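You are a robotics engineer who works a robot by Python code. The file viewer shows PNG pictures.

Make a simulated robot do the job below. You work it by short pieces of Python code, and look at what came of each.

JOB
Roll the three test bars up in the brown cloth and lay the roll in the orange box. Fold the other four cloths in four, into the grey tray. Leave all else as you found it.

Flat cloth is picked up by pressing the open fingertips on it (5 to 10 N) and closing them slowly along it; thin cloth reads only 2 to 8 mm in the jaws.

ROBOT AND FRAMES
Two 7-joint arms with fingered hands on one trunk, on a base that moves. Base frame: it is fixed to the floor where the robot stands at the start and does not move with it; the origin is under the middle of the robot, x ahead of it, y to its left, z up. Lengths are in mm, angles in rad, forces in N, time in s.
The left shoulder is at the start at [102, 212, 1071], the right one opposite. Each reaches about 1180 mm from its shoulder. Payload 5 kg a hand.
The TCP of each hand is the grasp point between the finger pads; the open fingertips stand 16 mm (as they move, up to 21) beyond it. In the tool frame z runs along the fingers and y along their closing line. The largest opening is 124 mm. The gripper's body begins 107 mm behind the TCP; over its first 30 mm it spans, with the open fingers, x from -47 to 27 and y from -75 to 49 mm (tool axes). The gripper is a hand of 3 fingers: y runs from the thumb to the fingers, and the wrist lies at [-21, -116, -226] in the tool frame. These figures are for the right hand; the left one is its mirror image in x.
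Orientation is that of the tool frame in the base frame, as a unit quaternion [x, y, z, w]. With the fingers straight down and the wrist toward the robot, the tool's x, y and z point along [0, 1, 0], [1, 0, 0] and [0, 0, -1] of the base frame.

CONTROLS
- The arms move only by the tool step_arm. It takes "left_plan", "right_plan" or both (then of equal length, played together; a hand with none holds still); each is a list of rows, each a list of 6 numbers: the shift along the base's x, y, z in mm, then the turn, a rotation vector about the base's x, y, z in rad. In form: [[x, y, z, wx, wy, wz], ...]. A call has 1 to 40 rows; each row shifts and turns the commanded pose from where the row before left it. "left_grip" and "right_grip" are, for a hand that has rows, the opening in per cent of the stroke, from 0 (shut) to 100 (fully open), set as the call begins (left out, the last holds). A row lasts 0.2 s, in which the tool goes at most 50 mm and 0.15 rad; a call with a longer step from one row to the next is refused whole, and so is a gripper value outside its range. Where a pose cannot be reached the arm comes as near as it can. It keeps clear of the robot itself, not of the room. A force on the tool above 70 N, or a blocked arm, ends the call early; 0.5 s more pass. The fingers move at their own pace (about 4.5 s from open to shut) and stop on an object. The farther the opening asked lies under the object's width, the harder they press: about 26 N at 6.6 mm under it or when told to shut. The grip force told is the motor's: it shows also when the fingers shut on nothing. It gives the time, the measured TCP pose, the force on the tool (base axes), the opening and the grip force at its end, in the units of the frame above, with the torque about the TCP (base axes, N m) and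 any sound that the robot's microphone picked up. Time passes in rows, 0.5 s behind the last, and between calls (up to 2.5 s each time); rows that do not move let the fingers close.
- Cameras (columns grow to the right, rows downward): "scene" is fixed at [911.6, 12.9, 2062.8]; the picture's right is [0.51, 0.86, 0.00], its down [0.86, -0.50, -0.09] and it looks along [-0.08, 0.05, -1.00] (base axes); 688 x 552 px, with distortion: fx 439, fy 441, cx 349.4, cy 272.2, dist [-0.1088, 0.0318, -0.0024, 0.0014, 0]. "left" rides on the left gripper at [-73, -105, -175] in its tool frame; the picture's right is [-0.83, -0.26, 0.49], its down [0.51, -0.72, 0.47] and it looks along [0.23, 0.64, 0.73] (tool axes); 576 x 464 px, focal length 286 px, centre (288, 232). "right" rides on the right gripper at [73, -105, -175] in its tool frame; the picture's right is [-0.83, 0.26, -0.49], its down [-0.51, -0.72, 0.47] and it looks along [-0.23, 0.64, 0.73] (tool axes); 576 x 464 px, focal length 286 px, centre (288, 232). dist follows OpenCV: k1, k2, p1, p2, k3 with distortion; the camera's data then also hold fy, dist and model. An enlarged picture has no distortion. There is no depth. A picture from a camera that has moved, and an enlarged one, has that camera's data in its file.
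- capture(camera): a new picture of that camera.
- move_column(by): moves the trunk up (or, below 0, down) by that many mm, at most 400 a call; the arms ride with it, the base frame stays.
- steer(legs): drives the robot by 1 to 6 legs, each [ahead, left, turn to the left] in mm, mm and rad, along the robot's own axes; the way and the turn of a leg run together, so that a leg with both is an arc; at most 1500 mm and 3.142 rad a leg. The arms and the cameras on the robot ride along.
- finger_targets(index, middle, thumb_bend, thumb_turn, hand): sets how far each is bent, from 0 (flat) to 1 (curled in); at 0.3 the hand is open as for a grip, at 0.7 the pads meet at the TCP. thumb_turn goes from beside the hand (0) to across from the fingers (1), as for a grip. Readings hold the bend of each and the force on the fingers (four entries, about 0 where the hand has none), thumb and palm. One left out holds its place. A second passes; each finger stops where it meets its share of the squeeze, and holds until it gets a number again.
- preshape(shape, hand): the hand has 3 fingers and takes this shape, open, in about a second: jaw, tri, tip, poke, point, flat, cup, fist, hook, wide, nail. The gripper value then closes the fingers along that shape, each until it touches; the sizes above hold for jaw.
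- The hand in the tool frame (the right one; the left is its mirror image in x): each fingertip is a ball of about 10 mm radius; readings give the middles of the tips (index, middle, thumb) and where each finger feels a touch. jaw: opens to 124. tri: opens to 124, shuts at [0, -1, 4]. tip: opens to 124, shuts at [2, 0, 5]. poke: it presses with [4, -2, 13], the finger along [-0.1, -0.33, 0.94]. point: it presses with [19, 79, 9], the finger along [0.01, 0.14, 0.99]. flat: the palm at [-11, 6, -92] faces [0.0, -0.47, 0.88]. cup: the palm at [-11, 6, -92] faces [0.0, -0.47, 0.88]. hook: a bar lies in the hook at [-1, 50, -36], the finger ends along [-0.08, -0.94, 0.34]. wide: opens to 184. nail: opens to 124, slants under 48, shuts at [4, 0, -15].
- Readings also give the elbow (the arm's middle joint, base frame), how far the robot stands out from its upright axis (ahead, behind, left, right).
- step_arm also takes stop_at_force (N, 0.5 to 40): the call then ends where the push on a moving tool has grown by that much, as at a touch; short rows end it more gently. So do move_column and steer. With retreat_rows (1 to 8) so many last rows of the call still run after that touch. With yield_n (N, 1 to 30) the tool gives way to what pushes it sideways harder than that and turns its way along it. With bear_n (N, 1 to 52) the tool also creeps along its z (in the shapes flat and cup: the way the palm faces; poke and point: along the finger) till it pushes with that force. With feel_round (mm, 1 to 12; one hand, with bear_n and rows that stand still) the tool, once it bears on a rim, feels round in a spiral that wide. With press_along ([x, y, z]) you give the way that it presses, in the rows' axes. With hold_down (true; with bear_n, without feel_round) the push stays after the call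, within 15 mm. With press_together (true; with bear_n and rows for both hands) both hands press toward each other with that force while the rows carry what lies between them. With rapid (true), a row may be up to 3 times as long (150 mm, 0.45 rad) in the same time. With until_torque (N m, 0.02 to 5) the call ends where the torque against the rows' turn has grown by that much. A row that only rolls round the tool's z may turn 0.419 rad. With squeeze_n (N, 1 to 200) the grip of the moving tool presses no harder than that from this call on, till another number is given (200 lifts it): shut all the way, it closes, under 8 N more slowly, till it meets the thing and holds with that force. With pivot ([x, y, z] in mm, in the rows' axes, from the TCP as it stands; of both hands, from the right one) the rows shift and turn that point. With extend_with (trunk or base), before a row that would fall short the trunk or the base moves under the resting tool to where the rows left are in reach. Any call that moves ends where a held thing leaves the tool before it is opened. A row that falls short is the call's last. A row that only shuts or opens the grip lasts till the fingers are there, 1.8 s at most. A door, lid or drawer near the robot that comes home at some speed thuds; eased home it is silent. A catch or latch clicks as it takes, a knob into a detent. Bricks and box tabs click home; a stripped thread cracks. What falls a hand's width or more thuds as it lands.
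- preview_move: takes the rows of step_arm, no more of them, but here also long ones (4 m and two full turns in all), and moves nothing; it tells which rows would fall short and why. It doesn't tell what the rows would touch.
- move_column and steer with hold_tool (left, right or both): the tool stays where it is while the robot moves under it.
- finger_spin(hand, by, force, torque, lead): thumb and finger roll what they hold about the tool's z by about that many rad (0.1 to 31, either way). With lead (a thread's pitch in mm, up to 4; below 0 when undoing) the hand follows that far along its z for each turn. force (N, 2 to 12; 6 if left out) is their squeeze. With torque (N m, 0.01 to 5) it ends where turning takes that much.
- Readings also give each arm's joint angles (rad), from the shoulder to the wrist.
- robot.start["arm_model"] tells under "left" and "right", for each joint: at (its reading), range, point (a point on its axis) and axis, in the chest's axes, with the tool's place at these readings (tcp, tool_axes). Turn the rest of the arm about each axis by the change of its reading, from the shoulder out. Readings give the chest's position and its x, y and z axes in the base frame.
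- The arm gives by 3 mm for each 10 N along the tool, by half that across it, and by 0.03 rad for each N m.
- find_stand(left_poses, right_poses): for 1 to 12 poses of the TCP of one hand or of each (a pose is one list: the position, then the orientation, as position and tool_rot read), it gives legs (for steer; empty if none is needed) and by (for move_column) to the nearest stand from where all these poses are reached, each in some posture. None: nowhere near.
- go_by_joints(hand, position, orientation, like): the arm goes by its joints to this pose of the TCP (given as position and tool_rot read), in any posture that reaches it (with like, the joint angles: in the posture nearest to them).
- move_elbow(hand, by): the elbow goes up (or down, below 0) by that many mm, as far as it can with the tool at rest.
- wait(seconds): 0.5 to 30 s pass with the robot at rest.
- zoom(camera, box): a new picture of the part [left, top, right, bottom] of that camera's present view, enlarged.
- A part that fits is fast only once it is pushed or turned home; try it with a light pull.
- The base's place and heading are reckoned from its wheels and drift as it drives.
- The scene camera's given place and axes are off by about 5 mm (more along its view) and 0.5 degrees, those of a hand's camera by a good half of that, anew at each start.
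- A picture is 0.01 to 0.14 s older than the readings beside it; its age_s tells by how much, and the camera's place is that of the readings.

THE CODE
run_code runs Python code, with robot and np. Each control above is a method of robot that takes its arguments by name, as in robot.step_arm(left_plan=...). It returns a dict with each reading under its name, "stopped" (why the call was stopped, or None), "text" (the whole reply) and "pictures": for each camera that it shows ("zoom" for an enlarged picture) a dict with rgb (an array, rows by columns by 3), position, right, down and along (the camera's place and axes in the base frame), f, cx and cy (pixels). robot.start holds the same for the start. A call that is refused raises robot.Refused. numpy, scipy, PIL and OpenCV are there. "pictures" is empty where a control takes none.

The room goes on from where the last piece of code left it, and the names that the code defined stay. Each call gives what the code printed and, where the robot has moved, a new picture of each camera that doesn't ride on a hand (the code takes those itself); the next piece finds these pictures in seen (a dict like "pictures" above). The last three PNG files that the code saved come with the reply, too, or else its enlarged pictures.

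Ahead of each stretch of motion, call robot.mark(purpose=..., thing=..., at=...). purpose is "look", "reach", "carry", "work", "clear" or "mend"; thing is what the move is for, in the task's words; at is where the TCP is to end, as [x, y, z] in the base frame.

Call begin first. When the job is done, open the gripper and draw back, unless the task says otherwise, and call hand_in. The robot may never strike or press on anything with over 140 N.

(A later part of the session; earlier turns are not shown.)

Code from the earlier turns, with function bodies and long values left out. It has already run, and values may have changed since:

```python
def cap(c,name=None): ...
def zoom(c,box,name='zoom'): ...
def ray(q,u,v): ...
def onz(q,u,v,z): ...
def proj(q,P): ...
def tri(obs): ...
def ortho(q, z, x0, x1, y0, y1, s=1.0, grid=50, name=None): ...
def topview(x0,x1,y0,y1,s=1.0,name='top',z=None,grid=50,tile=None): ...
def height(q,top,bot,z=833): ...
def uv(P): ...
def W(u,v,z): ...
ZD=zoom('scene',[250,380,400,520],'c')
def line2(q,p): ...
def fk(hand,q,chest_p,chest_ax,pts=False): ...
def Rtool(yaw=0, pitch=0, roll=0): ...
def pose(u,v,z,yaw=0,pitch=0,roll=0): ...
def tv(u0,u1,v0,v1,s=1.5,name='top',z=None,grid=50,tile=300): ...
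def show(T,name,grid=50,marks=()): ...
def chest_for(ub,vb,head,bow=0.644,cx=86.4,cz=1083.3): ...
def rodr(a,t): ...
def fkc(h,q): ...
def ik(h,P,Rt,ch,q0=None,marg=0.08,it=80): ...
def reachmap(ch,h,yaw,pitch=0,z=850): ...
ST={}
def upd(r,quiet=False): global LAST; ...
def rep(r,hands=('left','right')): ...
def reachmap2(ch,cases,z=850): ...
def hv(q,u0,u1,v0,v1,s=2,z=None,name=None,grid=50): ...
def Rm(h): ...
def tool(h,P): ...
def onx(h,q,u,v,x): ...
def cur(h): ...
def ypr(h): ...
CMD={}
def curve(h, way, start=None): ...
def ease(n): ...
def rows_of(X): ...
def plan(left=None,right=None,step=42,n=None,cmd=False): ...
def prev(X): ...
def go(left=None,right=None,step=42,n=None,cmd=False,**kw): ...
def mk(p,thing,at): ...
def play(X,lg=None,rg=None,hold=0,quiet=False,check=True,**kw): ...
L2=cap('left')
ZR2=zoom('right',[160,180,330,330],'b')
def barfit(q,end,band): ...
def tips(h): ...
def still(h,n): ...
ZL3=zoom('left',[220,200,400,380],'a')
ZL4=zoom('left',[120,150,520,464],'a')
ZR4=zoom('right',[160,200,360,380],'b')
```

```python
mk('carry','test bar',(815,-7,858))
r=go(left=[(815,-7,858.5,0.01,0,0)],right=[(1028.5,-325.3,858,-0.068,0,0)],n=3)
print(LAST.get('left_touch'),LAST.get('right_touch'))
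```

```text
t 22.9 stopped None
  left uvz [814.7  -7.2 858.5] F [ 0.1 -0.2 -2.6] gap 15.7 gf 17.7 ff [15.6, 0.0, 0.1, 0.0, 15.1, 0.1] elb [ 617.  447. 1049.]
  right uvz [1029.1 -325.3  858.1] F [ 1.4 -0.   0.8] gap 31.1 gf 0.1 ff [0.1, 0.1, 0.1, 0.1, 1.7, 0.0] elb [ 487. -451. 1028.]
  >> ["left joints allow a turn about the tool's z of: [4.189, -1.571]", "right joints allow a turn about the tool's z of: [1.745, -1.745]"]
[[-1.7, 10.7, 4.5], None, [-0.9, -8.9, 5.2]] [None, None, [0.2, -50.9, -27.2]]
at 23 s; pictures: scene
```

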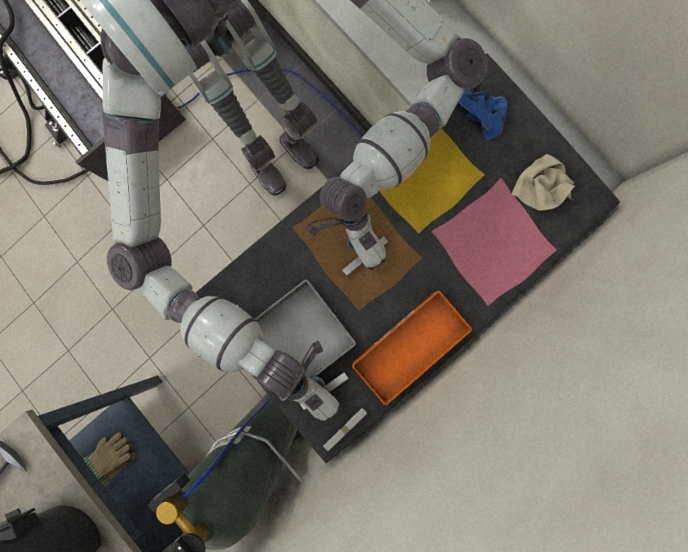

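```python
r=go(left=[(815,-7,856.5,0.01,0,0)],right=[(1029,-325.3,856,-0.068,-0.02,0)],rg=25,n=2)
print(LAST.get('left_touch'),LAST.get('right_touch'),ST['right_fingertips'])
```

```text
t 23.8 stopped None
  left uvz [814.3  -7.1 856.7] F [-0.5  0.4 -0.9] gap 15.7 gf 18.2 ff [15.8, 0.1, 0.0, 0.1, 15.9, 0.0] elb [ 617.  448. 1047.]
  right uvz [1027.7 -325.   855.5] F [-0.3  0.1 -0.2] gap 22.7 gf 0.0 ff [0.0, 0.0, 0.0, 0.0, 0.1, 0.0] elb [ 490. -448. 1028.]
  >> ["left joints allow a turn about the tool's z of: [4.189, -1.571]", "right joints allow a turn about the tool's z of: [1.745, -1.745]"]
[[-2.4, 10.7, 4.9], None, [-1.0, -9.0, 5.7]] None [[2.0, 21.9, 5.0], [-12.8, -5.1, -57.0], [0.0, -20.5, 3.4]]
at 24 s; pictures: scene
```

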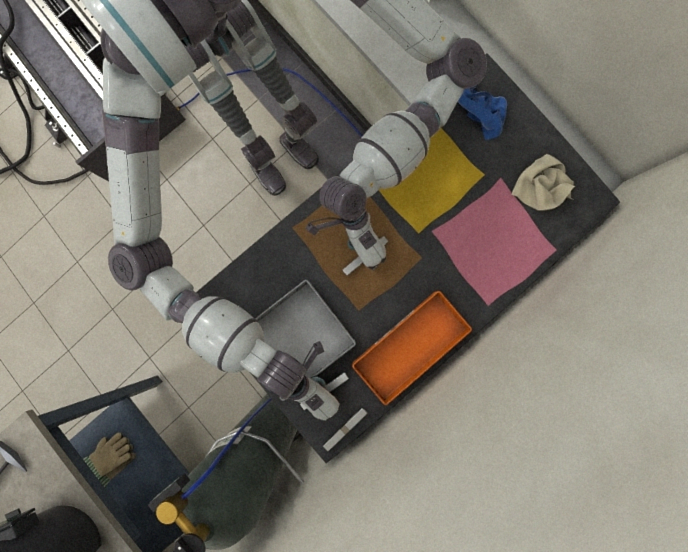

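```python
mk('clear','test bar',(815,-7,857))
r=play({'left':still('left',2)},lg=30)
mk('reach','test bar',(1028,-325,853))
r=play({'right':still('right',3)},bear_n=2.5)
print(LAST.get('right_touch'))
r=play({'right':still('right',5)},rg=0,bear_n=2.5,squeeze_n=18)
print(LAST.get('right_touch'),ST['right_fingertips'])
ZL4=zoom('left',[120,150,520,464],'a');ZR4=zoom('right',[160,200,360,380],'b')
```

```text
t 25.3 stopped None
  left uvz [814.4  -7.1 856.6] F [-0.  -0.2 -0.1] gap 31.6 gf 0.2 ff [0.0, 0.1, 0.0, 0.0, 0.0, 0.0] elb [ 617.  448. 1047.]
  >> ["left joints allow a turn about the tool's z of: [4.189, -1.571]"]
t 26.3 stopped None
  right uvz [1028.3 -325.2  853.6] F [ 0.2 -0.1  1.6] gap 23.8 gf 0.1 ff [1.7, 0.0, 0.0, 0.0, 0.0, 0.0] elb [ 490. -448. 1027.]
  >> ["right joints allow a turn about the tool's z of: [1.745, -1.745]"]
[[6.0, 23.5, 17.2], None, None]
t 28.4 stopped None
  right uvz [1027.5 -325.4  853.7] F [ 0.2 -0.4  2.2] gap 13.5 gf 17.8 ff [18.2, 0.0, 0.0, 0.0, 17.5, 0.0] elb [ 490. -448. 1027.]
  >> ["right joints allow a turn about the tool's z of: [1.745, -1.745]"]
[[3.4, 10.7, 5.9], None, [0.0, -9.6, 3.9]] [[2.1, 16.9, 5.1], [-13.1, -3.4, -70.4], [0.0, -16.9, 3.0]]
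at 28 s; pictures: scene, a.png, b.png
```

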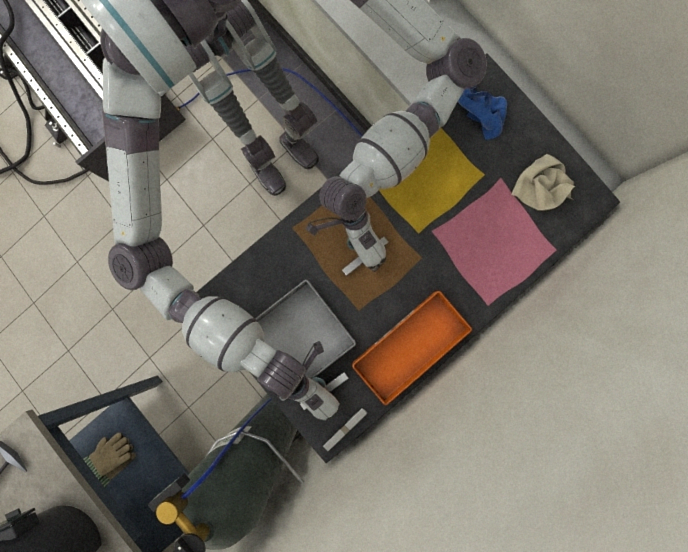

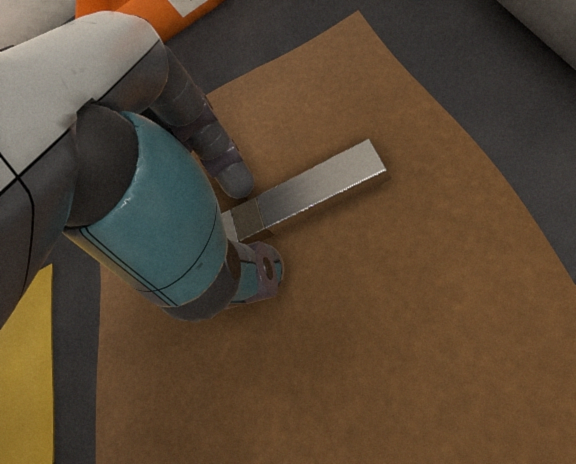

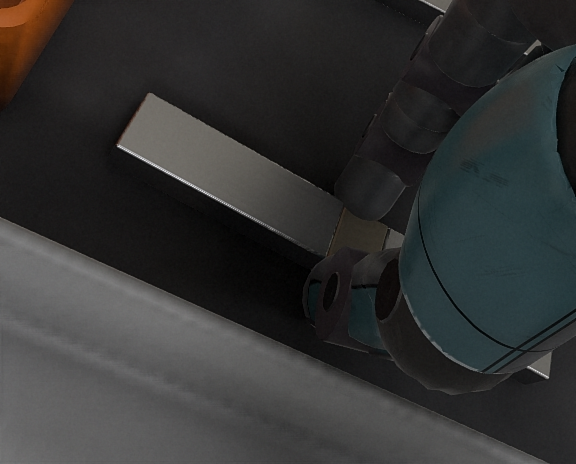

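```python
mk('carry','test bar',(815,-7,885))
r=go(left=[(815,-5,890,0,0,0),(850,120,925,-0.12,0,0),(880,250,930,-0.25,0,0)],right=[(1031,-325,890,-0.068,-0.02,0),(1015,-310,928,-0.06,0,0),(900,-130,930,-0.03,0,0),(822,-15,900,-0.02,0,0),(817,-7,885,-0.02,0,0)],step=36)
print(LAST.get('right_touch'),ST['right_torque'])
ZR5=zoom('right',[130,180,430,420],'a');cap('left')
T=tv(720,950,-140,140,3,'b',z=848)
```

```text
t 29.7 stopped stopped in row 4 (right hand): the held thing left the tool; the commanded pose is now the measured one
  left uvz [821.1  13.3 904.4] F [-0.  -0.2 -0.5] gap 31.6 gf 0.1 ff [0.0, 0.1, 0.1, 0.1, 0.1, 0.0] elb [ 621.  470. 1075.]
  right uvz [1012.8 -305.6  924.4] F [ 0.1 -0.2 -0.2] gap 0.0 gf 13.4 ff [0.1, 0.1, 0.1, 0.0, 0.0, 0.1] elb [ 490. -461. 1045.]
  >> ["left joints allow a turn about the tool's z of: [4.189, -1.571]", "right joints allow a turn about the tool's z of: [1.396, -2.269]", 'stopped in row 4 (right hand): the held thing left the tool; the commanded pose is now the measured one']
None [0.05, 0.02, 0.02]
at 30 s; pictures: scene, a.png, left.png, b.png
```

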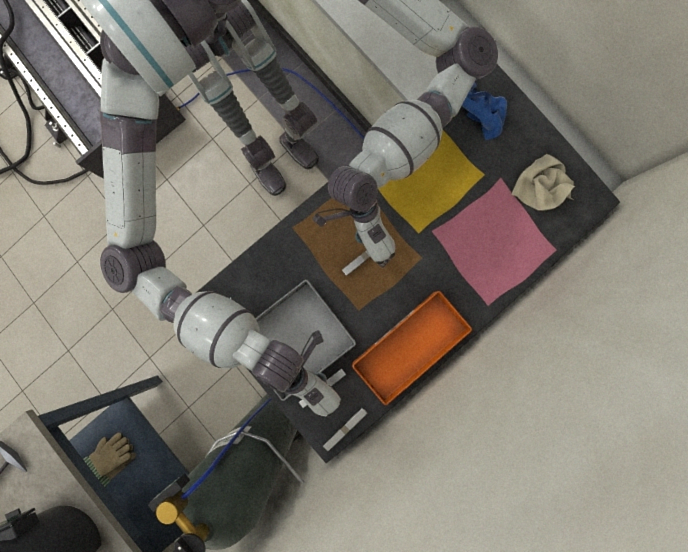

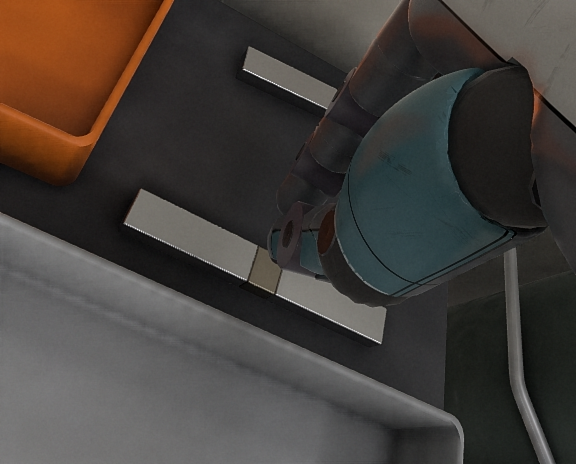

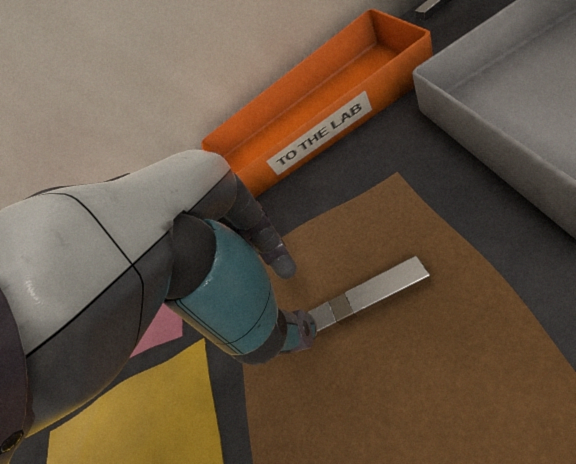

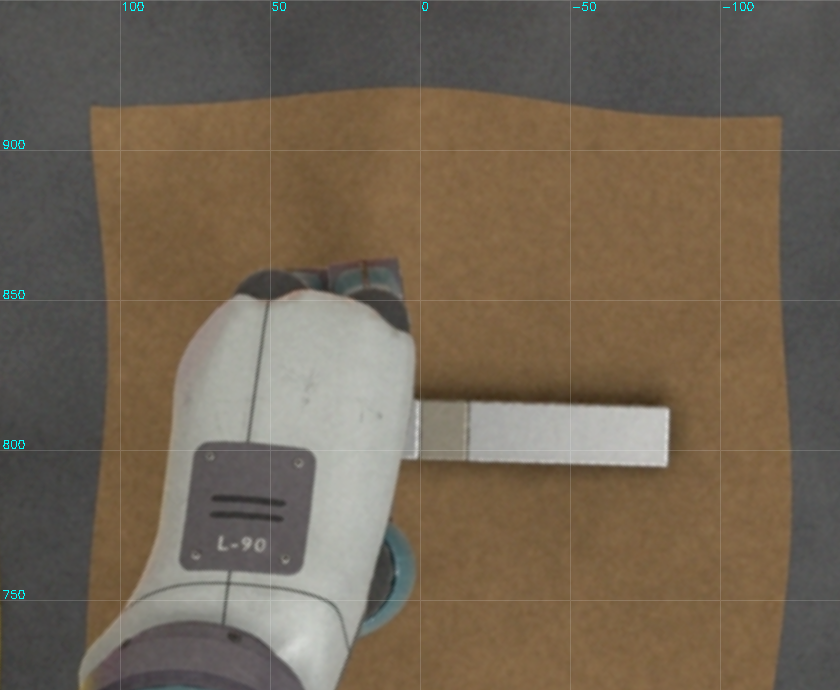

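```python
for z in (846.5,):
    P=uv(np.array([onz(ZR5,*p,z) for p in [(141,189),(123,225),(382,343),(386,308)]]));print(P,P.mean(0));d=P[1]-P[2];print(np.arctan2(-d[0],d[1]),np.linalg.norm(d))
    print(uv(np.mean([onz(ZR5,*p,z) for p in [(258,246),(248,281),(275,293),(284,259)]],0)))
print('tray rim',[uv(onz(ZR5,*p,885.5)) for p in [(0,213),(200,302),(440,411)]])
print('tray rim before',[uv(onz(ZR4,*p,885.5)) for p in [(0,217),(200,305),(540,458)]])
L4=cap('left',None)
for p in [(415,256),(431,276)]: print(uv(onz(L4,*p,851)))
print(uv(np.mean([onz(L4,*p,851) for p in [(327,301),(346,292),(354,313),(334,323)]],0)))
print(ST['right_fingertips'])
ZA=zoom('scene',[280,330,400,460],'a')
```

```text
[[1031.021 -250.898  846.5  ]
 [1011.22  -250.379  846.5  ]
 [1008.123 -399.611  846.5  ]
 [1026.984 -399.527  846.5  ]] [1019.337 -325.104  846.5  ]
-0.020750426159032106 149.2646786661835
[1019.508 -324.857  846.5  ]
tray rim [array([ 982.459, -205.711,  885.5  ]), array([ 980.051, -285.995,  885.5  ]), array([ 975.526, -407.711,  885.5  ])]
tray rim before [array([ 981.758, -236.825,  885.5  ]), array([ 980.742, -278.177,  885.5  ]), array([ 977.879, -365.734,  885.5  ])]
[821.666 -80.831 851.   ]
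[801.343 -81.519 851.   ]
[813.894  -7.498 851.   ]
[[3.3, 9.1, 6.4], [-13.5, -4.0, -55.9], [0.2, -8.7, 4.8]]
at 30 s; pictures: left.png, a.png
```

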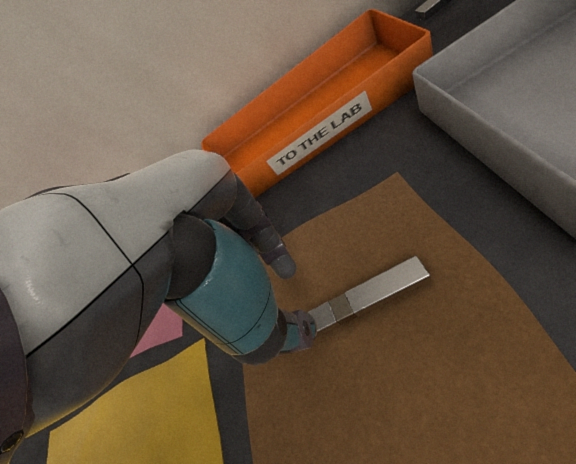

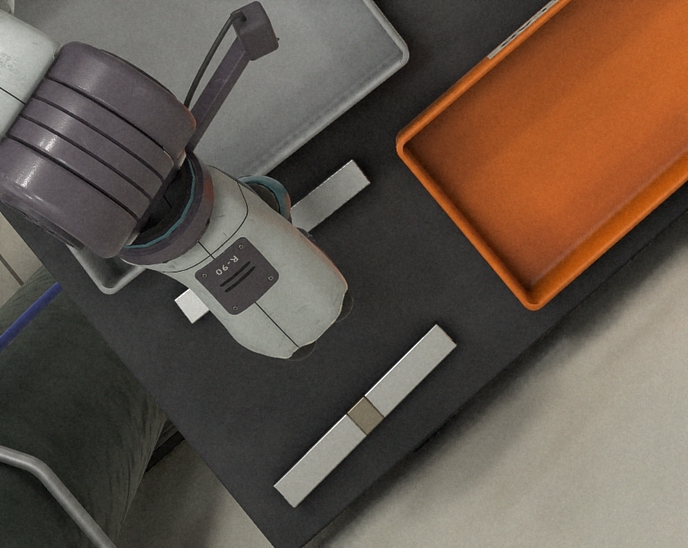

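```python
mk('mend','test bar',(1045,-325,855))
r=go(right=[(1040,-323,905,-0.03,0.02,0),(1045,-325,880,-0.02,0.02,0)],rg=74,step=14,hold=5)
print(ST['right_fingertips'],uv(tips('right')))
ZR5=zoom('right',[130,180,430,420],'a')
```

```text
t 32.3 stopped None
  right uvz [1044.5 -324.2  880.8] F [ 0.1 -0.1  0.1] gap 73.2 gf 0.1 ff [0.0, 0.1, 0.1, 0.0, 0.0, 0.1] elb [ 499. -446. 1034.]
  >> ["right joints allow a turn about the tool's z of: [2.443, -1.571]"]
[[-0.4, 46.8, 5.0], [-13.3, -3.2, -56.9], [0.3, -47.7, 3.1]] [[1091.385 -325.734  876.743]
 [1039.836 -337.607  937.568]
 [ 996.913 -322.68   876.741]]
at 32 s; pictures: scene, a.png
```

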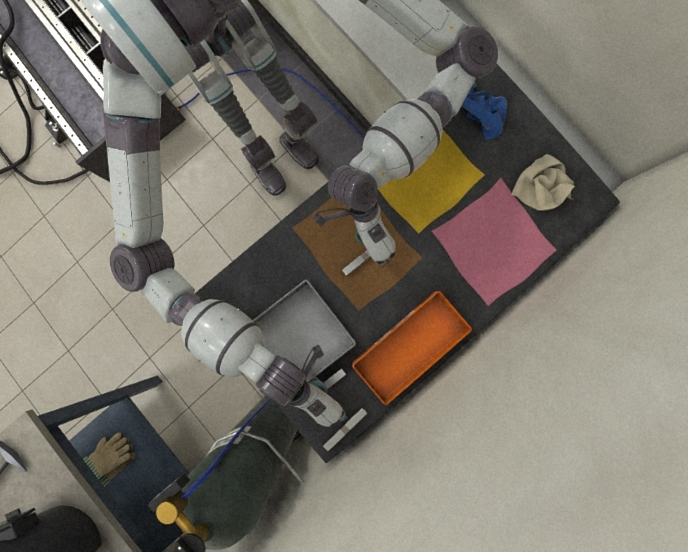

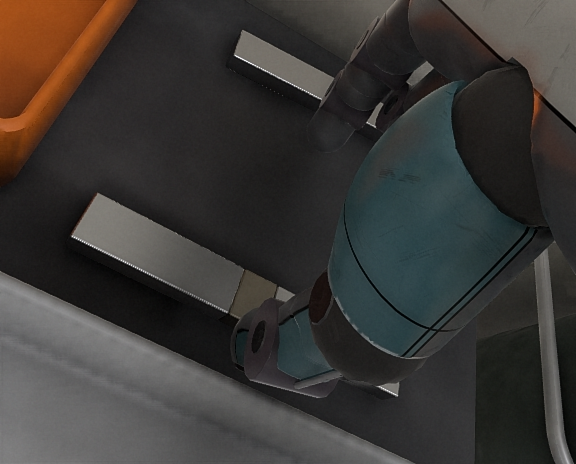

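```python
r=go(right=[(1045,-326,856,-0.02,0.02,0)],n=3)
print(LAST.get('right_touch'))
if np.linalg.norm(ST['right_ft_force'])<4:
    r=go(right=[(1045,-326,855,-0.02,0.05,0)],n=8,rg=26)
    print(LAST.get('right_touch'),ST['right_fingertips'])
ZR5=zoom('right',[130,180,430,420],'a')
```

```text
t 33.3 stopped None
  right uvz [1045.1 -326.   855.6] F [2.3 0.3 0.6] gap 72.6 gf 0.1 ff [0.0, 0.0, 0.0, 0.0, 2.7, 0.0] elb [ 496. -442. 1026.]
  >> ["right joints allow a turn about the tool's z of: [2.443, -1.571]"]
[None, None, [1.1, -65.8, -30.1]]
t 35.3 stopped None
  right uvz [1044.7 -325.3  859. ] F [-0.6  0.4  4.9] gap 21.9 gf 0.1 ff [0.0, 0.1, 0.1, 0.0, 4.8, 0.0] elb [ 491. -444. 1024.]
  >> ["right joints allow a turn about the tool's z of: [2.443, -1.571]"]
[None, None, [1.2, -14.4, 10.1]] [[3.5, 12.2, 3.5], [-11.9, -3.5, -69.6], [0.3, -16.7, 1.3]]
at 35 s; pictures: scene, a.png
```

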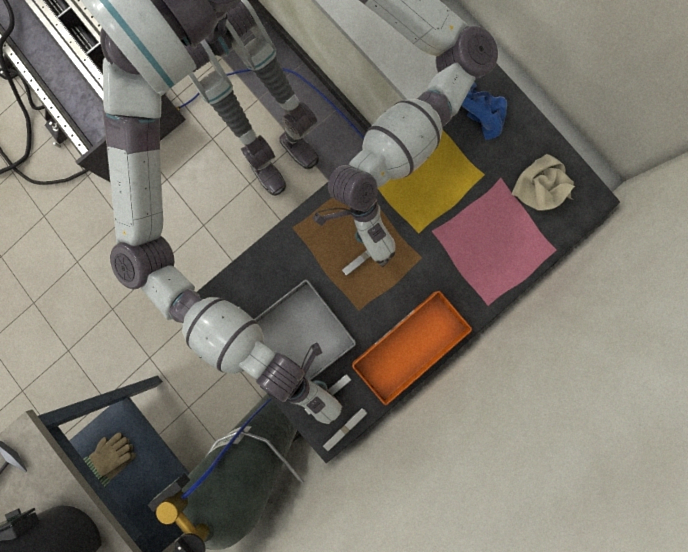

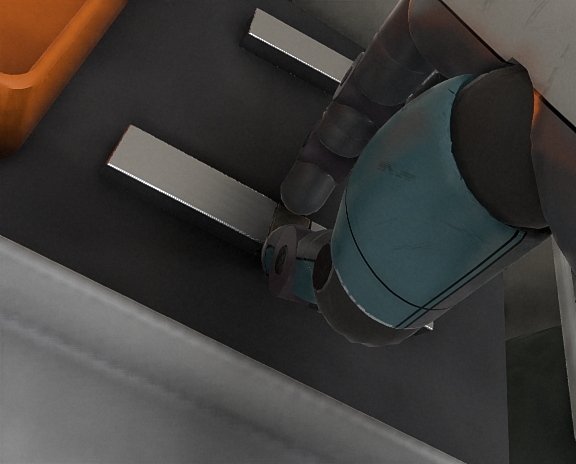

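```python
P=uv(np.array([onz(ZR5,*p,847) for p in [(131,125),(107,163),(434,329)]]));print(P);d=P[1]-P[2];yaw=np.arctan2(-d[0],d[1]);print(yaw,np.linalg.norm(d))
mid=(P[1]+P[2])/2+(P[0]-P[1])/2;print(mid,ypr('right'))
print('tray rim',[uv(onz(ZR5,*p,885.5)) for p in [(0,236),(200,333),(460,463)]])
```

```text
[[1051.26  -249.997  847.   ]
 [1032.634 -249.56   847.   ]
 [1032.754 -398.641  847.   ]]
0.0008048865614742646 149.08062463785743
[1042.007 -324.319  847.   ] [-0.016  0.048  0.002]
tray rim [array([ 981.787, -237.034,  885.5  ]), array([ 980.224, -291.668,  885.5  ]), array([ 976.709, -379.987,  885.5  ])]
at 35 s; pictures: none, as the robot has not moved
```

```python
mk('mend','test bar',(1042,-325,853))
r=go(right=[(1042,-325.5,860,-0.01,0.03,0)],n=2,rg=36,hold=1)
r=go(right=[(1042,-325.5,853,-0.01,0.03,0)],n=2)
print(LAST.get('right_touch'),ST['right_fingertips'])
r=play({'right':still('right',3)},bear_n=5)
print(LAST.get('right_touch'),ST['right_fingertips'])
r=play({'right':still('right',7)},rg=0,bear_n=5,squeeze_n=12)
print(LAST.get('right_touch'),ST['right_fingertips'])
ZR5=zoom('right',[200,220,360,360],'a')
```

```text
t 36.1 stopped None
  right uvz [1042.5 -326.4  856.6] F [ 0.2 -0.1  0. ] gap 37.8 gf 0.0 ff [0.0, 0.0, 0.0, 0.0, 0.0, 0.0] elb [ 490. -445. 1024.]
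  >> ["right joints allow a turn about the tool's z of: [2.443, -1.571]"]
t 36.7 stopped None
  right uvz [1041.8 -325.6  853.8] F [-0.1  0.1  1.4] gap 38.1 gf 0.0 ff [0.1, 0.1, 0.0, 0.0, 1.2, 0.0] elb [ 490. -445. 1023.]
  >> ["right joints allow a turn about the tool's z of: [2.443, -1.571]"]
[None, None, [5.5, -32.7, 15.9]] [[0.2, 27.7, 4.6], [-13.1, -4.9, -57.3], [0.2, -28.3, 3.1]]
t 37.5 stopped None
  right uvz [1041.7 -325.6  854.2] F [-0.1 -0.2  5.9] gap 35.1 gf 0.1 ff [0.0, 0.0, 0.0, 0.0, 6.0, 0.0] elb [ 491. -444. 1023.]
  >> ["right joints allow a turn about the tool's z of: [2.443, -1.571]"]
[None, None, [4.8, -33.7, 16.8]] [[0.2, 27.7, 4.6], [-13.1, -4.9, -57.3], [-0.2, -28.1, 3.9]]
t 40.3 stopped None
  right uvz [1041.7 -325.5  853.5] F [-0.4 -0.5  4.6] gap 15.4 gf 11.4 ff [10.9, 0.1, 0.0, 0.0, 14.5, 0.1] elb [ 490. -444. 1023.]
  >> ["right joints allow a turn about the tool's z of: [2.443, -1.571]"]
[[1.8, 9.2, 5.2], None, [1.3, -13.6, 8.7]] [[2.2, 15.8, 5.1], [-12.2, -4.5, -70.2], [-0.2, -18.8, 3.6]]
at 40 s; pictures: scene, a.png
```

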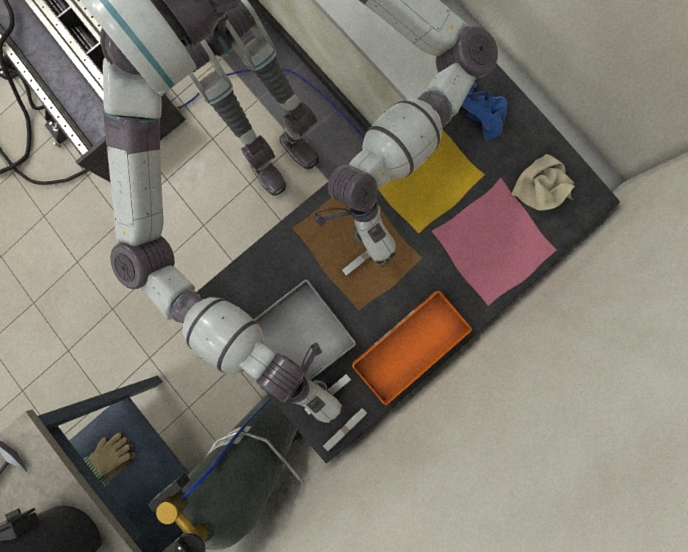

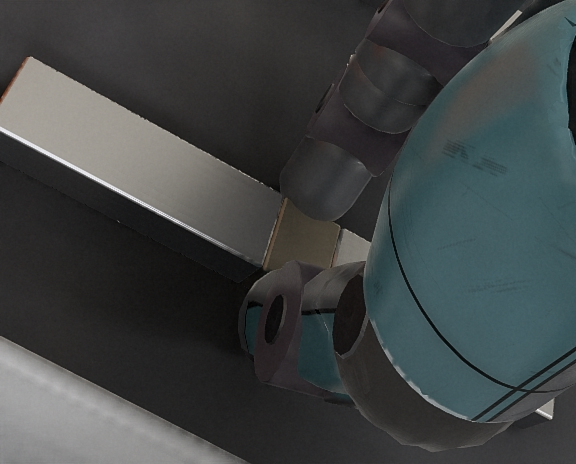

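```python
mk('carry','test bar',(1042,-325,875))
r=go(right=[(1042,-325.5,873,-0.01,0.02,0)],n=4,hold=1)
print(LAST.get('right_touch'),ST['right_fingertips'],ST['right_torque'])
ZR5=zoom('right',[160,200,400,380],'a')
```

```text
t 41.6 stopped None
  right uvz [1042.4 -326.5  869.2] F [ 0.1 -0.1 -2.8] gap 14.9 gf 11.5 ff [9.6, 0.1, 0.1, 0.0, 9.5, 0.0] elb [ 495. -445. 1030.]
  >> ["right joints allow a turn about the tool's z of: [2.443, -1.571]"]
[[2.3, 8.8, 7.1], None, [0.0, -10.7, 4.4]] [[2.2, 15.8, 5.1], [-12.2, -4.5, -70.2], [-1.1, -18.6, 3.1]] [0.02, 0.01, 0.01]
at 42 s; pictures: scene, a.png
```

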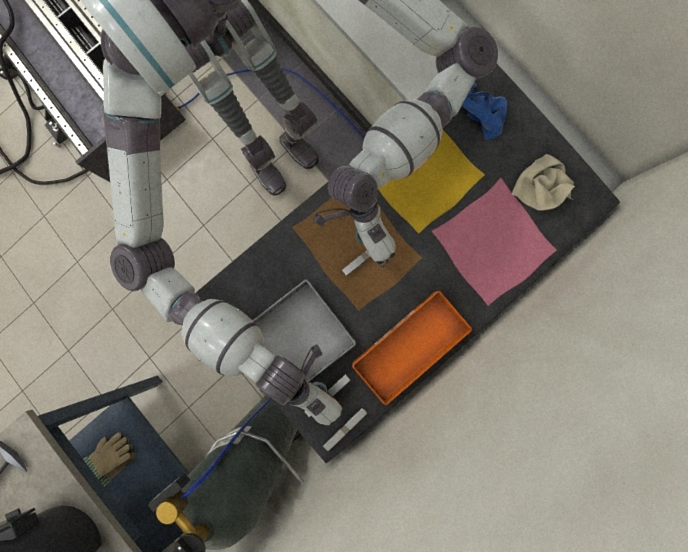

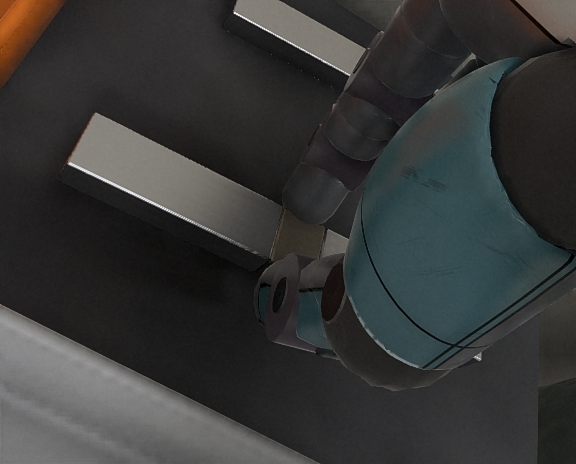

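```python
mk('carry','test bar',(817,-5,890))
r=go(left=[(850,120,925,-0.12,0,0),(880,250,930,-0.25,0,0)],right=[(1035,-320,905,-0.01,0.02,0),(1005,-280,922,-0.01,0.02,0),(890,-110,922,-0.02,0.02,0),(826,-14,900,-0.02,0.02,0),(820,-5,890,-0.02,0.02,0)],step=38)
print(LAST.get('right_touch'),ST['right_torque'])
ZR5=zoom('right',[160,200,400,380],'a');cap('left')
```

```text
t 44.7 stopped None
  left uvz [879.6 249.7 929.6] F [-0.1 -0.3 -0.4] gap 31.6 gf 0.0 ff [0.1, 0.1, 0.0, 0.1, 0.0, 0.0] elb [ 508.  654. 1142.]
  right uvz [819.3  -4.6 890. ] F [ 0.1 -0.5 -2.8] gap 15.1 gf 12.0 ff [9.7, 0.1, 0.1, 0.0, 9.6, 0.0] elb [ 484. -376.  949.]
  >> ["left joints allow a turn about the tool's z of: [3.665, -2.094]", "right joints allow a turn about the tool's z of: [0.524, -4.189]"]
[[1.9, 8.7, 6.1], None, [-0.1, -11.4, 4.8]] [0.07, 0.03, 0.05]
at 45 s; pictures: scene, a.png, left.png
```

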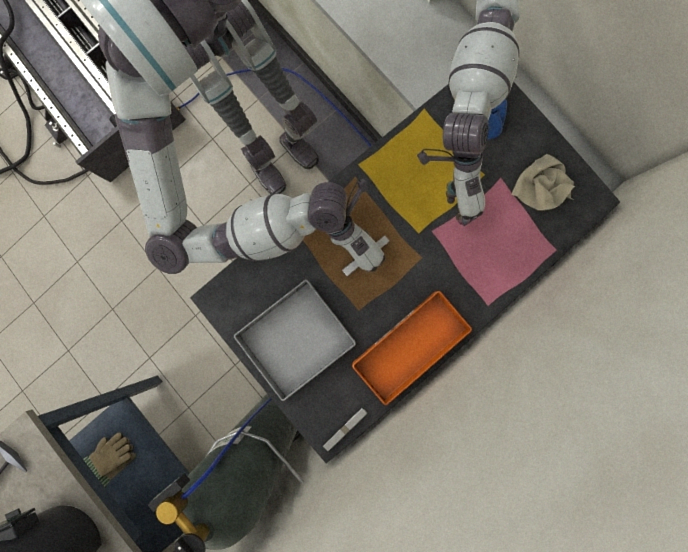

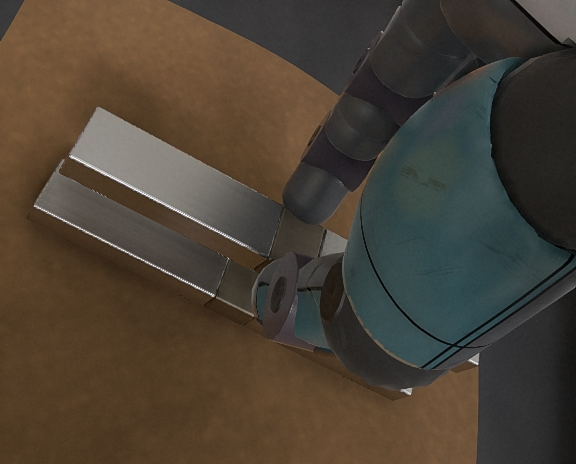

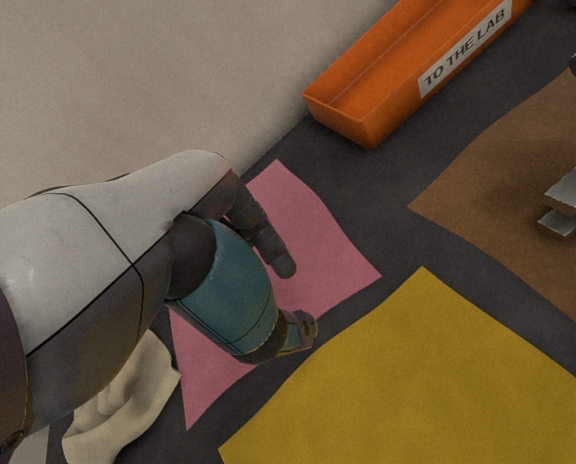

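```python
def edge(q,a,b,z):
    A=uv(onz(q,*a,z));B=uv(onz(q,*b,z));d=A-B;return (A+B)/2,round(np.linalg.norm(d),1),round(np.arctan2(-d[0],d[1]),3)
for z in (847,849,851): print('low',edge(ZR5,(33,205),(412,393),z))
for z in (881,883,885): print('held',edge(ZR5,(69,157),(480,363),z),uv(onz(ZR5,98,107,z))-uv(onz(ZR5,69,157,z)))
ZL5=zoom('left',[500,150,576,250],'a')
```

```text
low (array([807.235,  -1.883, 847.   ]), np.float64(150.3), np.float64(-0.013))
low (array([806.363,  -1.217, 849.   ]), np.float64(148.9), np.float64(-0.013))
low (array([805.491,  -0.55 , 851.   ]), np.float64(147.5), np.float64(-0.013))
held (array([810.992,  -4.104, 881.   ]), np.float64(150.3), np.float64(0.005)) [19.26   0.091  0.   ]
held (array([809.918,  -3.289, 883.   ]), np.float64(148.7), np.float64(0.005)) [19.05  0.09  0.  ]
held (array([808.843,  -2.475, 885.   ]), np.float64(147.1), np.float64(0.005)) [18.839  0.089  0.   ]
at 45 s; pictures: a.png
```

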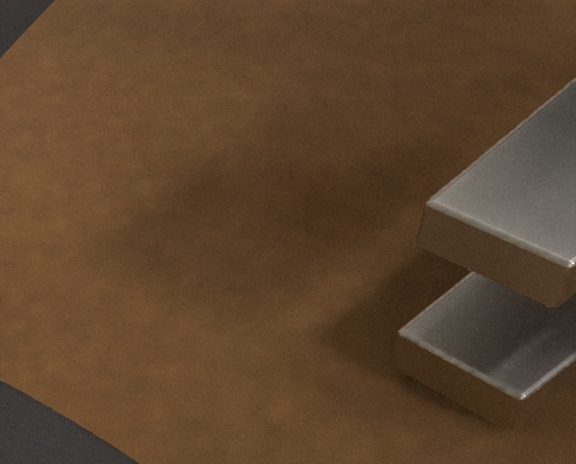

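```python
mk('carry','test bar',(815.5,-2.3,865))
r=go(right=[(815.5,-2.3,878,-0.036,0.02,0),(815.5,-2.3,865.5,-0.036,0.02,0)],n=4)
ZR5=zoom('right',[160,200,400,380],'a');ZL5=zoom('left',[500,150,576,250],'b')
```

```text
t 45.7 stopped None
  right uvz [816.   -2.3 867.1] F [ 0.1 -0.7  0. ] gap 15.1 gf 12.2 ff [10.5, 0.0, 0.0, 0.2, 10.4, 0.0] elb [ 476. -373.  940.]
  >> ["right joints allow a turn about the tool's z of: [0.524, -4.189]"]
at 46 s; pictures: scene, a.png, b.png
```

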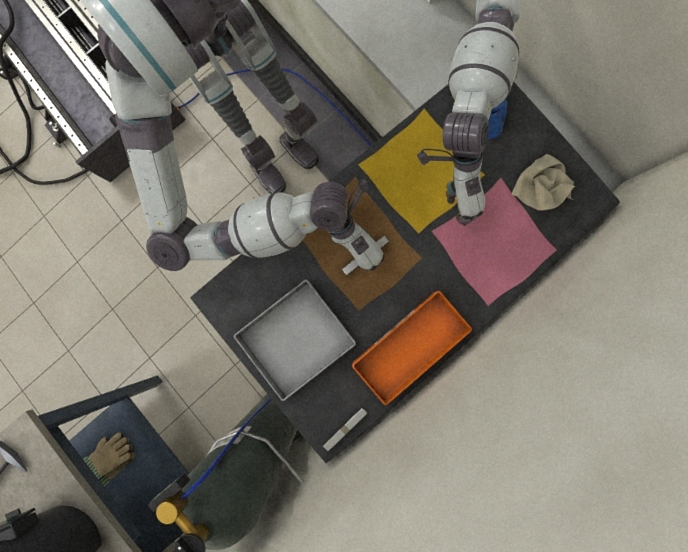

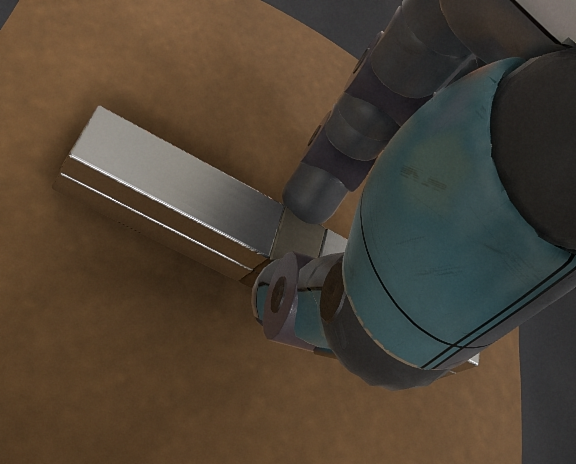

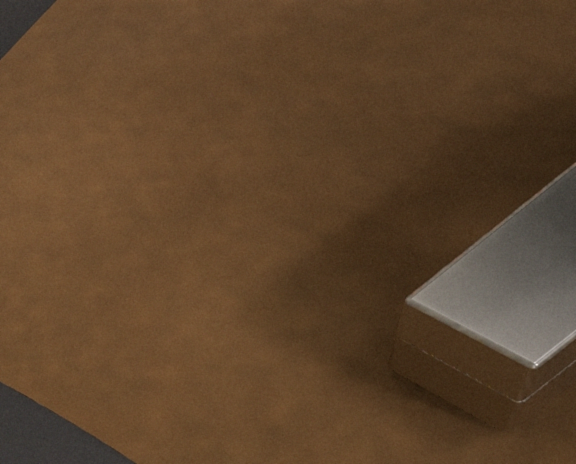

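```python
mk('clear','test bar',(815.5,-2.3,900))
r=play({'right':still('right',2)},rg=32,quiet=True)
mk('reach','test bar',(1128,-349,880))
r=go(right=[(818,-6,900,-0.03,0.02,0),(900,-130,935,0,0.03,0),(1080,-320,925,0.07,0.05,0),(1126,-349,880,0.082,0.05,0)],rg=50,step=45)
print(LAST.get('right_touch'),ST['right_fingertips'],ST['right_joint angles'])
ZR5=zoom('right',[160,200,400,380],'a');cap('right')
```

```text
>> ["right joints allow a turn about the tool's z of: [0.524, -4.189]"]
t 50.8 stopped None
  right uvz [1126.1 -348.8  880.8] F [ 0.2 -0.2  0.1] gap 46.2 gf 0.0 ff [0.1, 0.1, 0.0, 0.0, 0.1, 0.0] elb [ 561. -396. 1058.]
  >> ["right joints allow a turn about the tool's z of: [1.745, -0.873]"]
None [[-0.4, 35.0, 4.7], [-12.5, -4.2, -57.1], [-0.6, -34.8, 4.4]] [1.391, 0.628, -0.625, 1.018, 0.859, -1.026, 0.017]
at 51 s; pictures: scene, a.png, right.png
```

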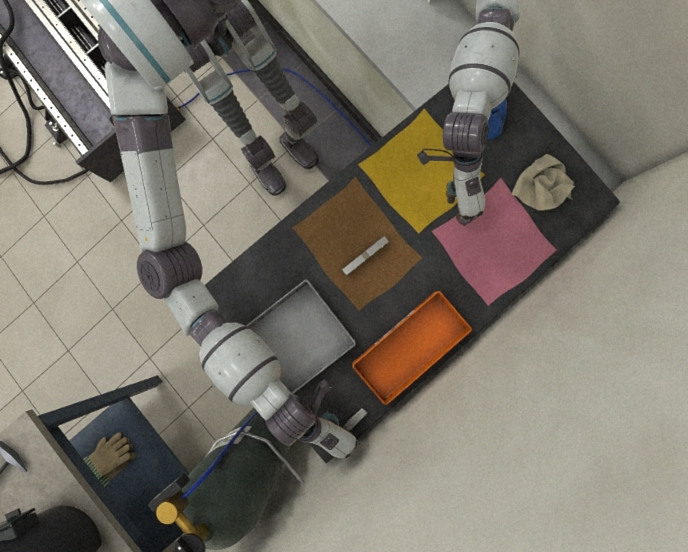

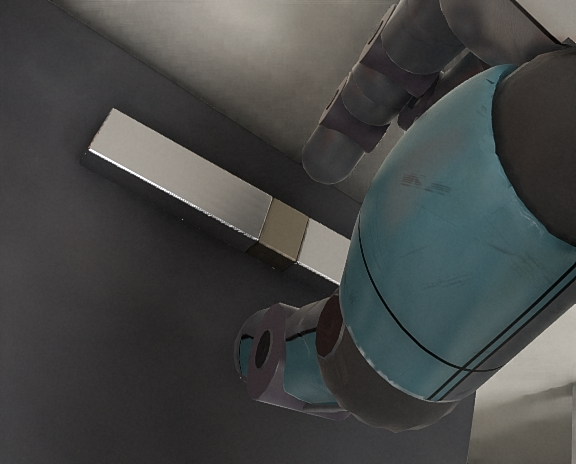

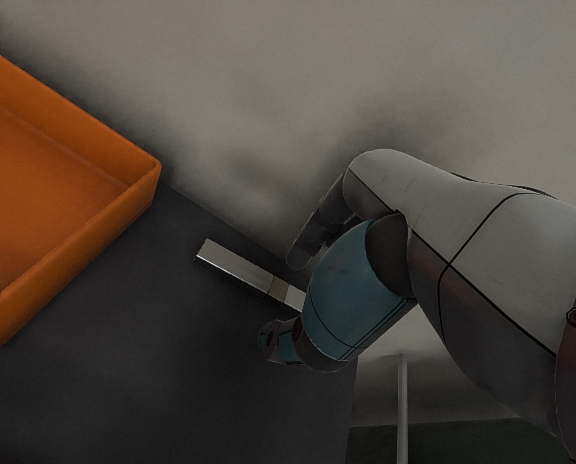

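```python
R6=cap('right',None)
barfit(ZR5,[(114,108),(88,149)],[(274,196),(309,216),(297,261),(259,240)])
ZDo=dict(ZD);ZDo['position']=ZD['position']+W(9,9,0)
P,e=tri([(R6,402,354),(ZDo,264,396)]);print(uv(P),e)
print('edge',[uv(onz(ZR5,*p,836.5)) for p in [(50,0),(200,100),(300,165)]])
```

```text
840 mid [1150.581 -351.365  840.   ] half 76.7 w 19.9 yaw 0.083
843 mid [1148.552 -350.422  843.   ] half 75.6 w 19.6 yaw 0.083
846 mid [1146.523 -349.479  846.   ] half 74.5 w 19.3 yaw 0.083
[1194.299 -546.983  796.587] [2.7, 2.7]
edge [array([1182.256, -230.902,  836.5  ]), array([1182.098, -299.297,  836.5  ]), array([1182.718, -348.12 ,  836.5  ])]
at 51 s; pictures: right.png
```

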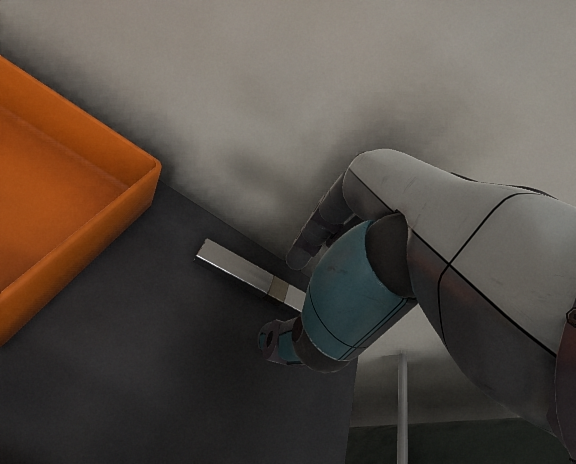

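```python
mk('reach','test bar',(1140,-349,853))
r=go(right=[(1132,-349.8,866,0.083,0.04,0),(1132.5,-349.8,853.5,0.083,0.03,0)],n=4)
print(LAST.get('right_touch'),ST['right_fingertips'])
if abs(uv(ST['right_ft_force'])[0])<2.5:
    r=play({'right':still('right',2)},bear_n=4)
    print(LAST.get('right_touch'))
    s=CMD['right'];X=np.array([s+np.r_[min(k,5)*1.6,0,0,0,0,0] for k in range(10)])
    r=play({'right':X},rg=0,bear_n=4.5,squeeze_n=12)
    print(LAST.get('right_touch'),ST['right_fingertips'])
ZR5=zoom('right',[160,200,400,380],'a')
```

```text
t 52.0 stopped None
  right uvz [1132.8 -350.2  854.4] F [ 0.2 -0.7  2.9] gap 46.4 gf 0.0 ff [0.0, 0.0, 0.1, 0.0, 3.1, 0.0] elb [ 569. -383. 1054.]
  >> ["right joints allow a turn about the tool's z of: [1.745, -0.698]"]
[None, None, [5.1, -41.5, 16.1]] [[-0.4, 35.0, 4.7], [-12.5, -4.2, -57.1], [-0.2, -36.3, 3.6]]
t 52.8 stopped None
  right uvz [1133.  -350.3  854.2] F [ 0.2 -1.   3.1] gap 48.3 gf 0.0 ff [0.0, 0.0, 0.0, 0.0, 3.3, 0.0] elb [ 569. -383. 1055.]
  >> ["right joints allow a turn about the tool's z of: [1.745, -0.698]"]
[None, None, [4.9, -40.3, 15.7]]
t 55.1 stopped None
  right uvz [1140.7 -349.2  852.9] F [-1.  -0.6  2.1] gap 22.4 gf 11.6 ff [5.2, 0.0, 0.1, 0.0, 7.4, 0.0] elb [ 577. -375. 1059.]
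  >> ["right joints allow a turn about the tool's z of: [1.571, -0.524]"]
[[1.7, 14.8, 4.8], None, [1.1, -7.5, 7.3]] [[1.4, 22.1, 3.5], [-12.1, -4.6, -60.5], [0.0, -13.2, 2.8]]
at 55 s; pictures: scene, a.png
```

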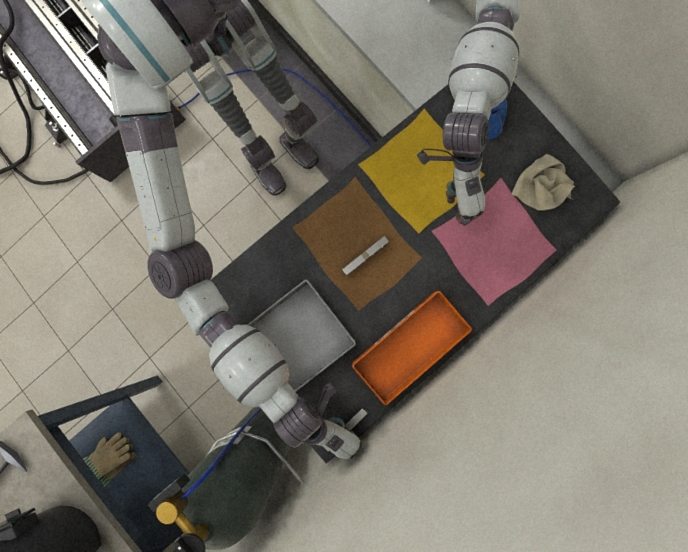

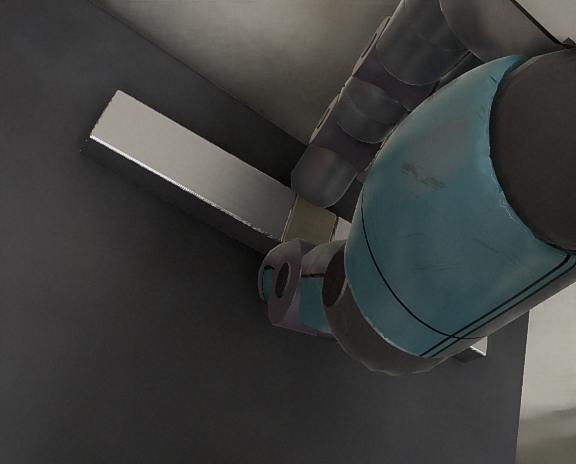

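```python
r=play({'right':still('right',3)},bear_n=5)
print(LAST.get('right_touch'),ST['right_fingertips'])
mk('carry','test bar',(1130,-347,872))
r=go(right=[(1139,-349,862,0.083,0.03,0),(1130,-347,875,0.08,0.03,0)],n=4)
print(LAST.get('right_touch'),ST['right_fingertips'],ST['right_torque'])
ZR5=zoom('right',[160,200,400,380],'a')
```

```text
t 55.8 stopped None
  right uvz [1140.7 -349.2  853. ] F [-1.2  0.1  4.3] gap 20.5 gf 12.0 ff [8.3, 0.0, 0.0, 0.1, 11.5, 0.0] elb [ 577. -374. 1059.]
  >> ["right joints allow a turn about the tool's z of: [1.571, -0.524]"]
[[2.9, 15.1, 5.0], None, [0.4, -7.2, 6.0]] [[1.4, 22.1, 3.5], [-11.7, -4.5, -68.6], [0.0, -13.2, 2.8]]
t 56.9 stopped stopped in row 4 (right hand): the held thing left the tool; the commanded pose is now the measured one
  right uvz [1130.4 -347.6  870.9] F [ 0.6 -0.3 -0.3] gap 12.7 gf 0.1 ff [0.0, 0.0, 0.0, 0.1, 0.0, 0.1] elb [ 569. -387. 1058.]
  >> ["right joints allow a turn about the tool's z of: [1.745, -0.698]", 'stopped in row 4 (right hand): the held thing left the tool; the commanded pose is now the measured one']
None [[3.5, 16.0, 4.0], [-13.2, -5.0, -64.0], [0.4, -7.6, 2.5]] [0.04, 0.09, 0.03]
at 57 s; pictures: scene, a.png
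```

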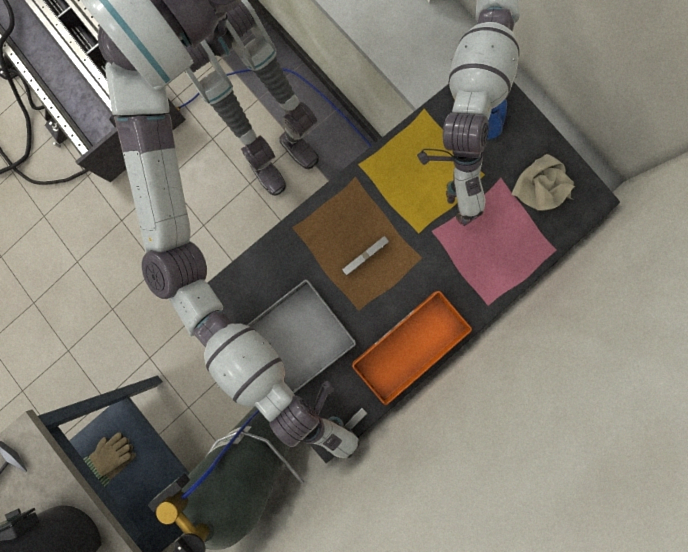

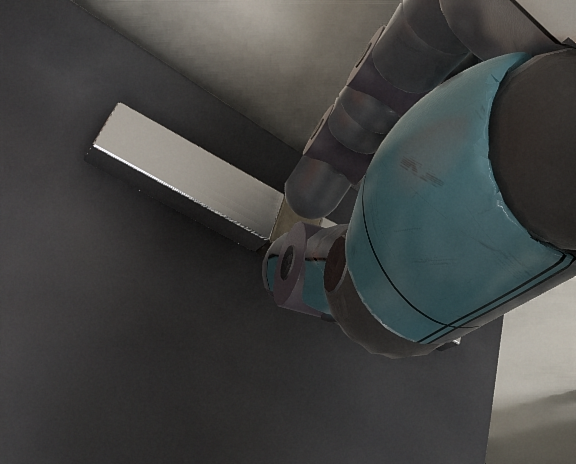

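```python
for z in (845,847,849): print(edge(ZR5,(93,146),(462,342),z),uv(onz(ZR5,120,102,z))-uv(onz(ZR5,93,146,z)))
print(ypr('right'),LAST['right_bend'])
```

```text
(array([1138.147, -350.966,  845.   ]), np.float64(151.0), np.float64(0.093)) [19.687  1.463  0.   ]
(array([1136.91 , -350.284,  847.   ]), np.float64(149.5), np.float64(0.093)) [19.489  1.448  0.   ]
(array([1135.672, -349.603,  849.   ]), np.float64(148.0), np.float64(0.093)) [19.291  1.434  0.   ]
[0.083 0.029 0.002] [0.66, 0.97, 0.72, 1.0]
at 57 s; pictures: none, as the robot has not moved
```

```python
mk('mend','test bar',(1118,-352,853))
r=go(right=[(1138,-350.5,868,0.093,0.015,0)],n=3,rg=42,hold=2,quiet=True)
r=go(right=[(1138,-350.5,853,0.093,0.015,0)],n=3)
print(LAST.get('right_touch'),ST['right_fingertips'])
s=CMD['right'];d=np.array([-np.cos(.093),-np.sin(.093),0,0,0,0])
r=play({'right':np.array([s+d*k*6 for k in range(7)])},bear_n=3)
print(LAST.get('right_touch'),ST['right_fingertips'])
ZR5=zoom('right',[160,200,400,380],'a')
```

```text
>> ["right joints allow a turn about the tool's z of: [1.571, -0.698]"]
t 59.3 stopped None
  right uvz [1137.5 -351.7  853.6] F [ 0.1 -0.1  0.5] gap 38.6 gf 0.1 ff [0.0, 0.0, 0.1, 0.1, 0.3, 0.1] elb [ 579. -373. 1061.]
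  >> ["right joints allow a turn about the tool's z of: [1.571, -0.524]"]
[None, None, [4.6, -36.4, 16.0]] [[1.2, 31.1, 5.4], [-12.6, -4.4, -56.0], [-0.1, -30.1, 3.7]]
t 61.0 stopped None
  right uvz [1102.2 -354.9  853.5] F [1.9 0.4 3.6] gap 41.6 gf 0.1 ff [0.6, 0.1, 0.0, 0.1, 4.0, 0.1] elb [ 546. -404. 1043.]
  >> ["right joints allow a turn about the tool's z of: [1.92, -0.873]"]
[[0.3, 22.0, 5.7], None, [5.3, -36.1, 16.1]] [[1.1, 30.9, 4.8], [-13.2, -3.4, -57.5], [-0.1, -32.1, 3.7]]
at 61 s; pictures: scene, a.png
```

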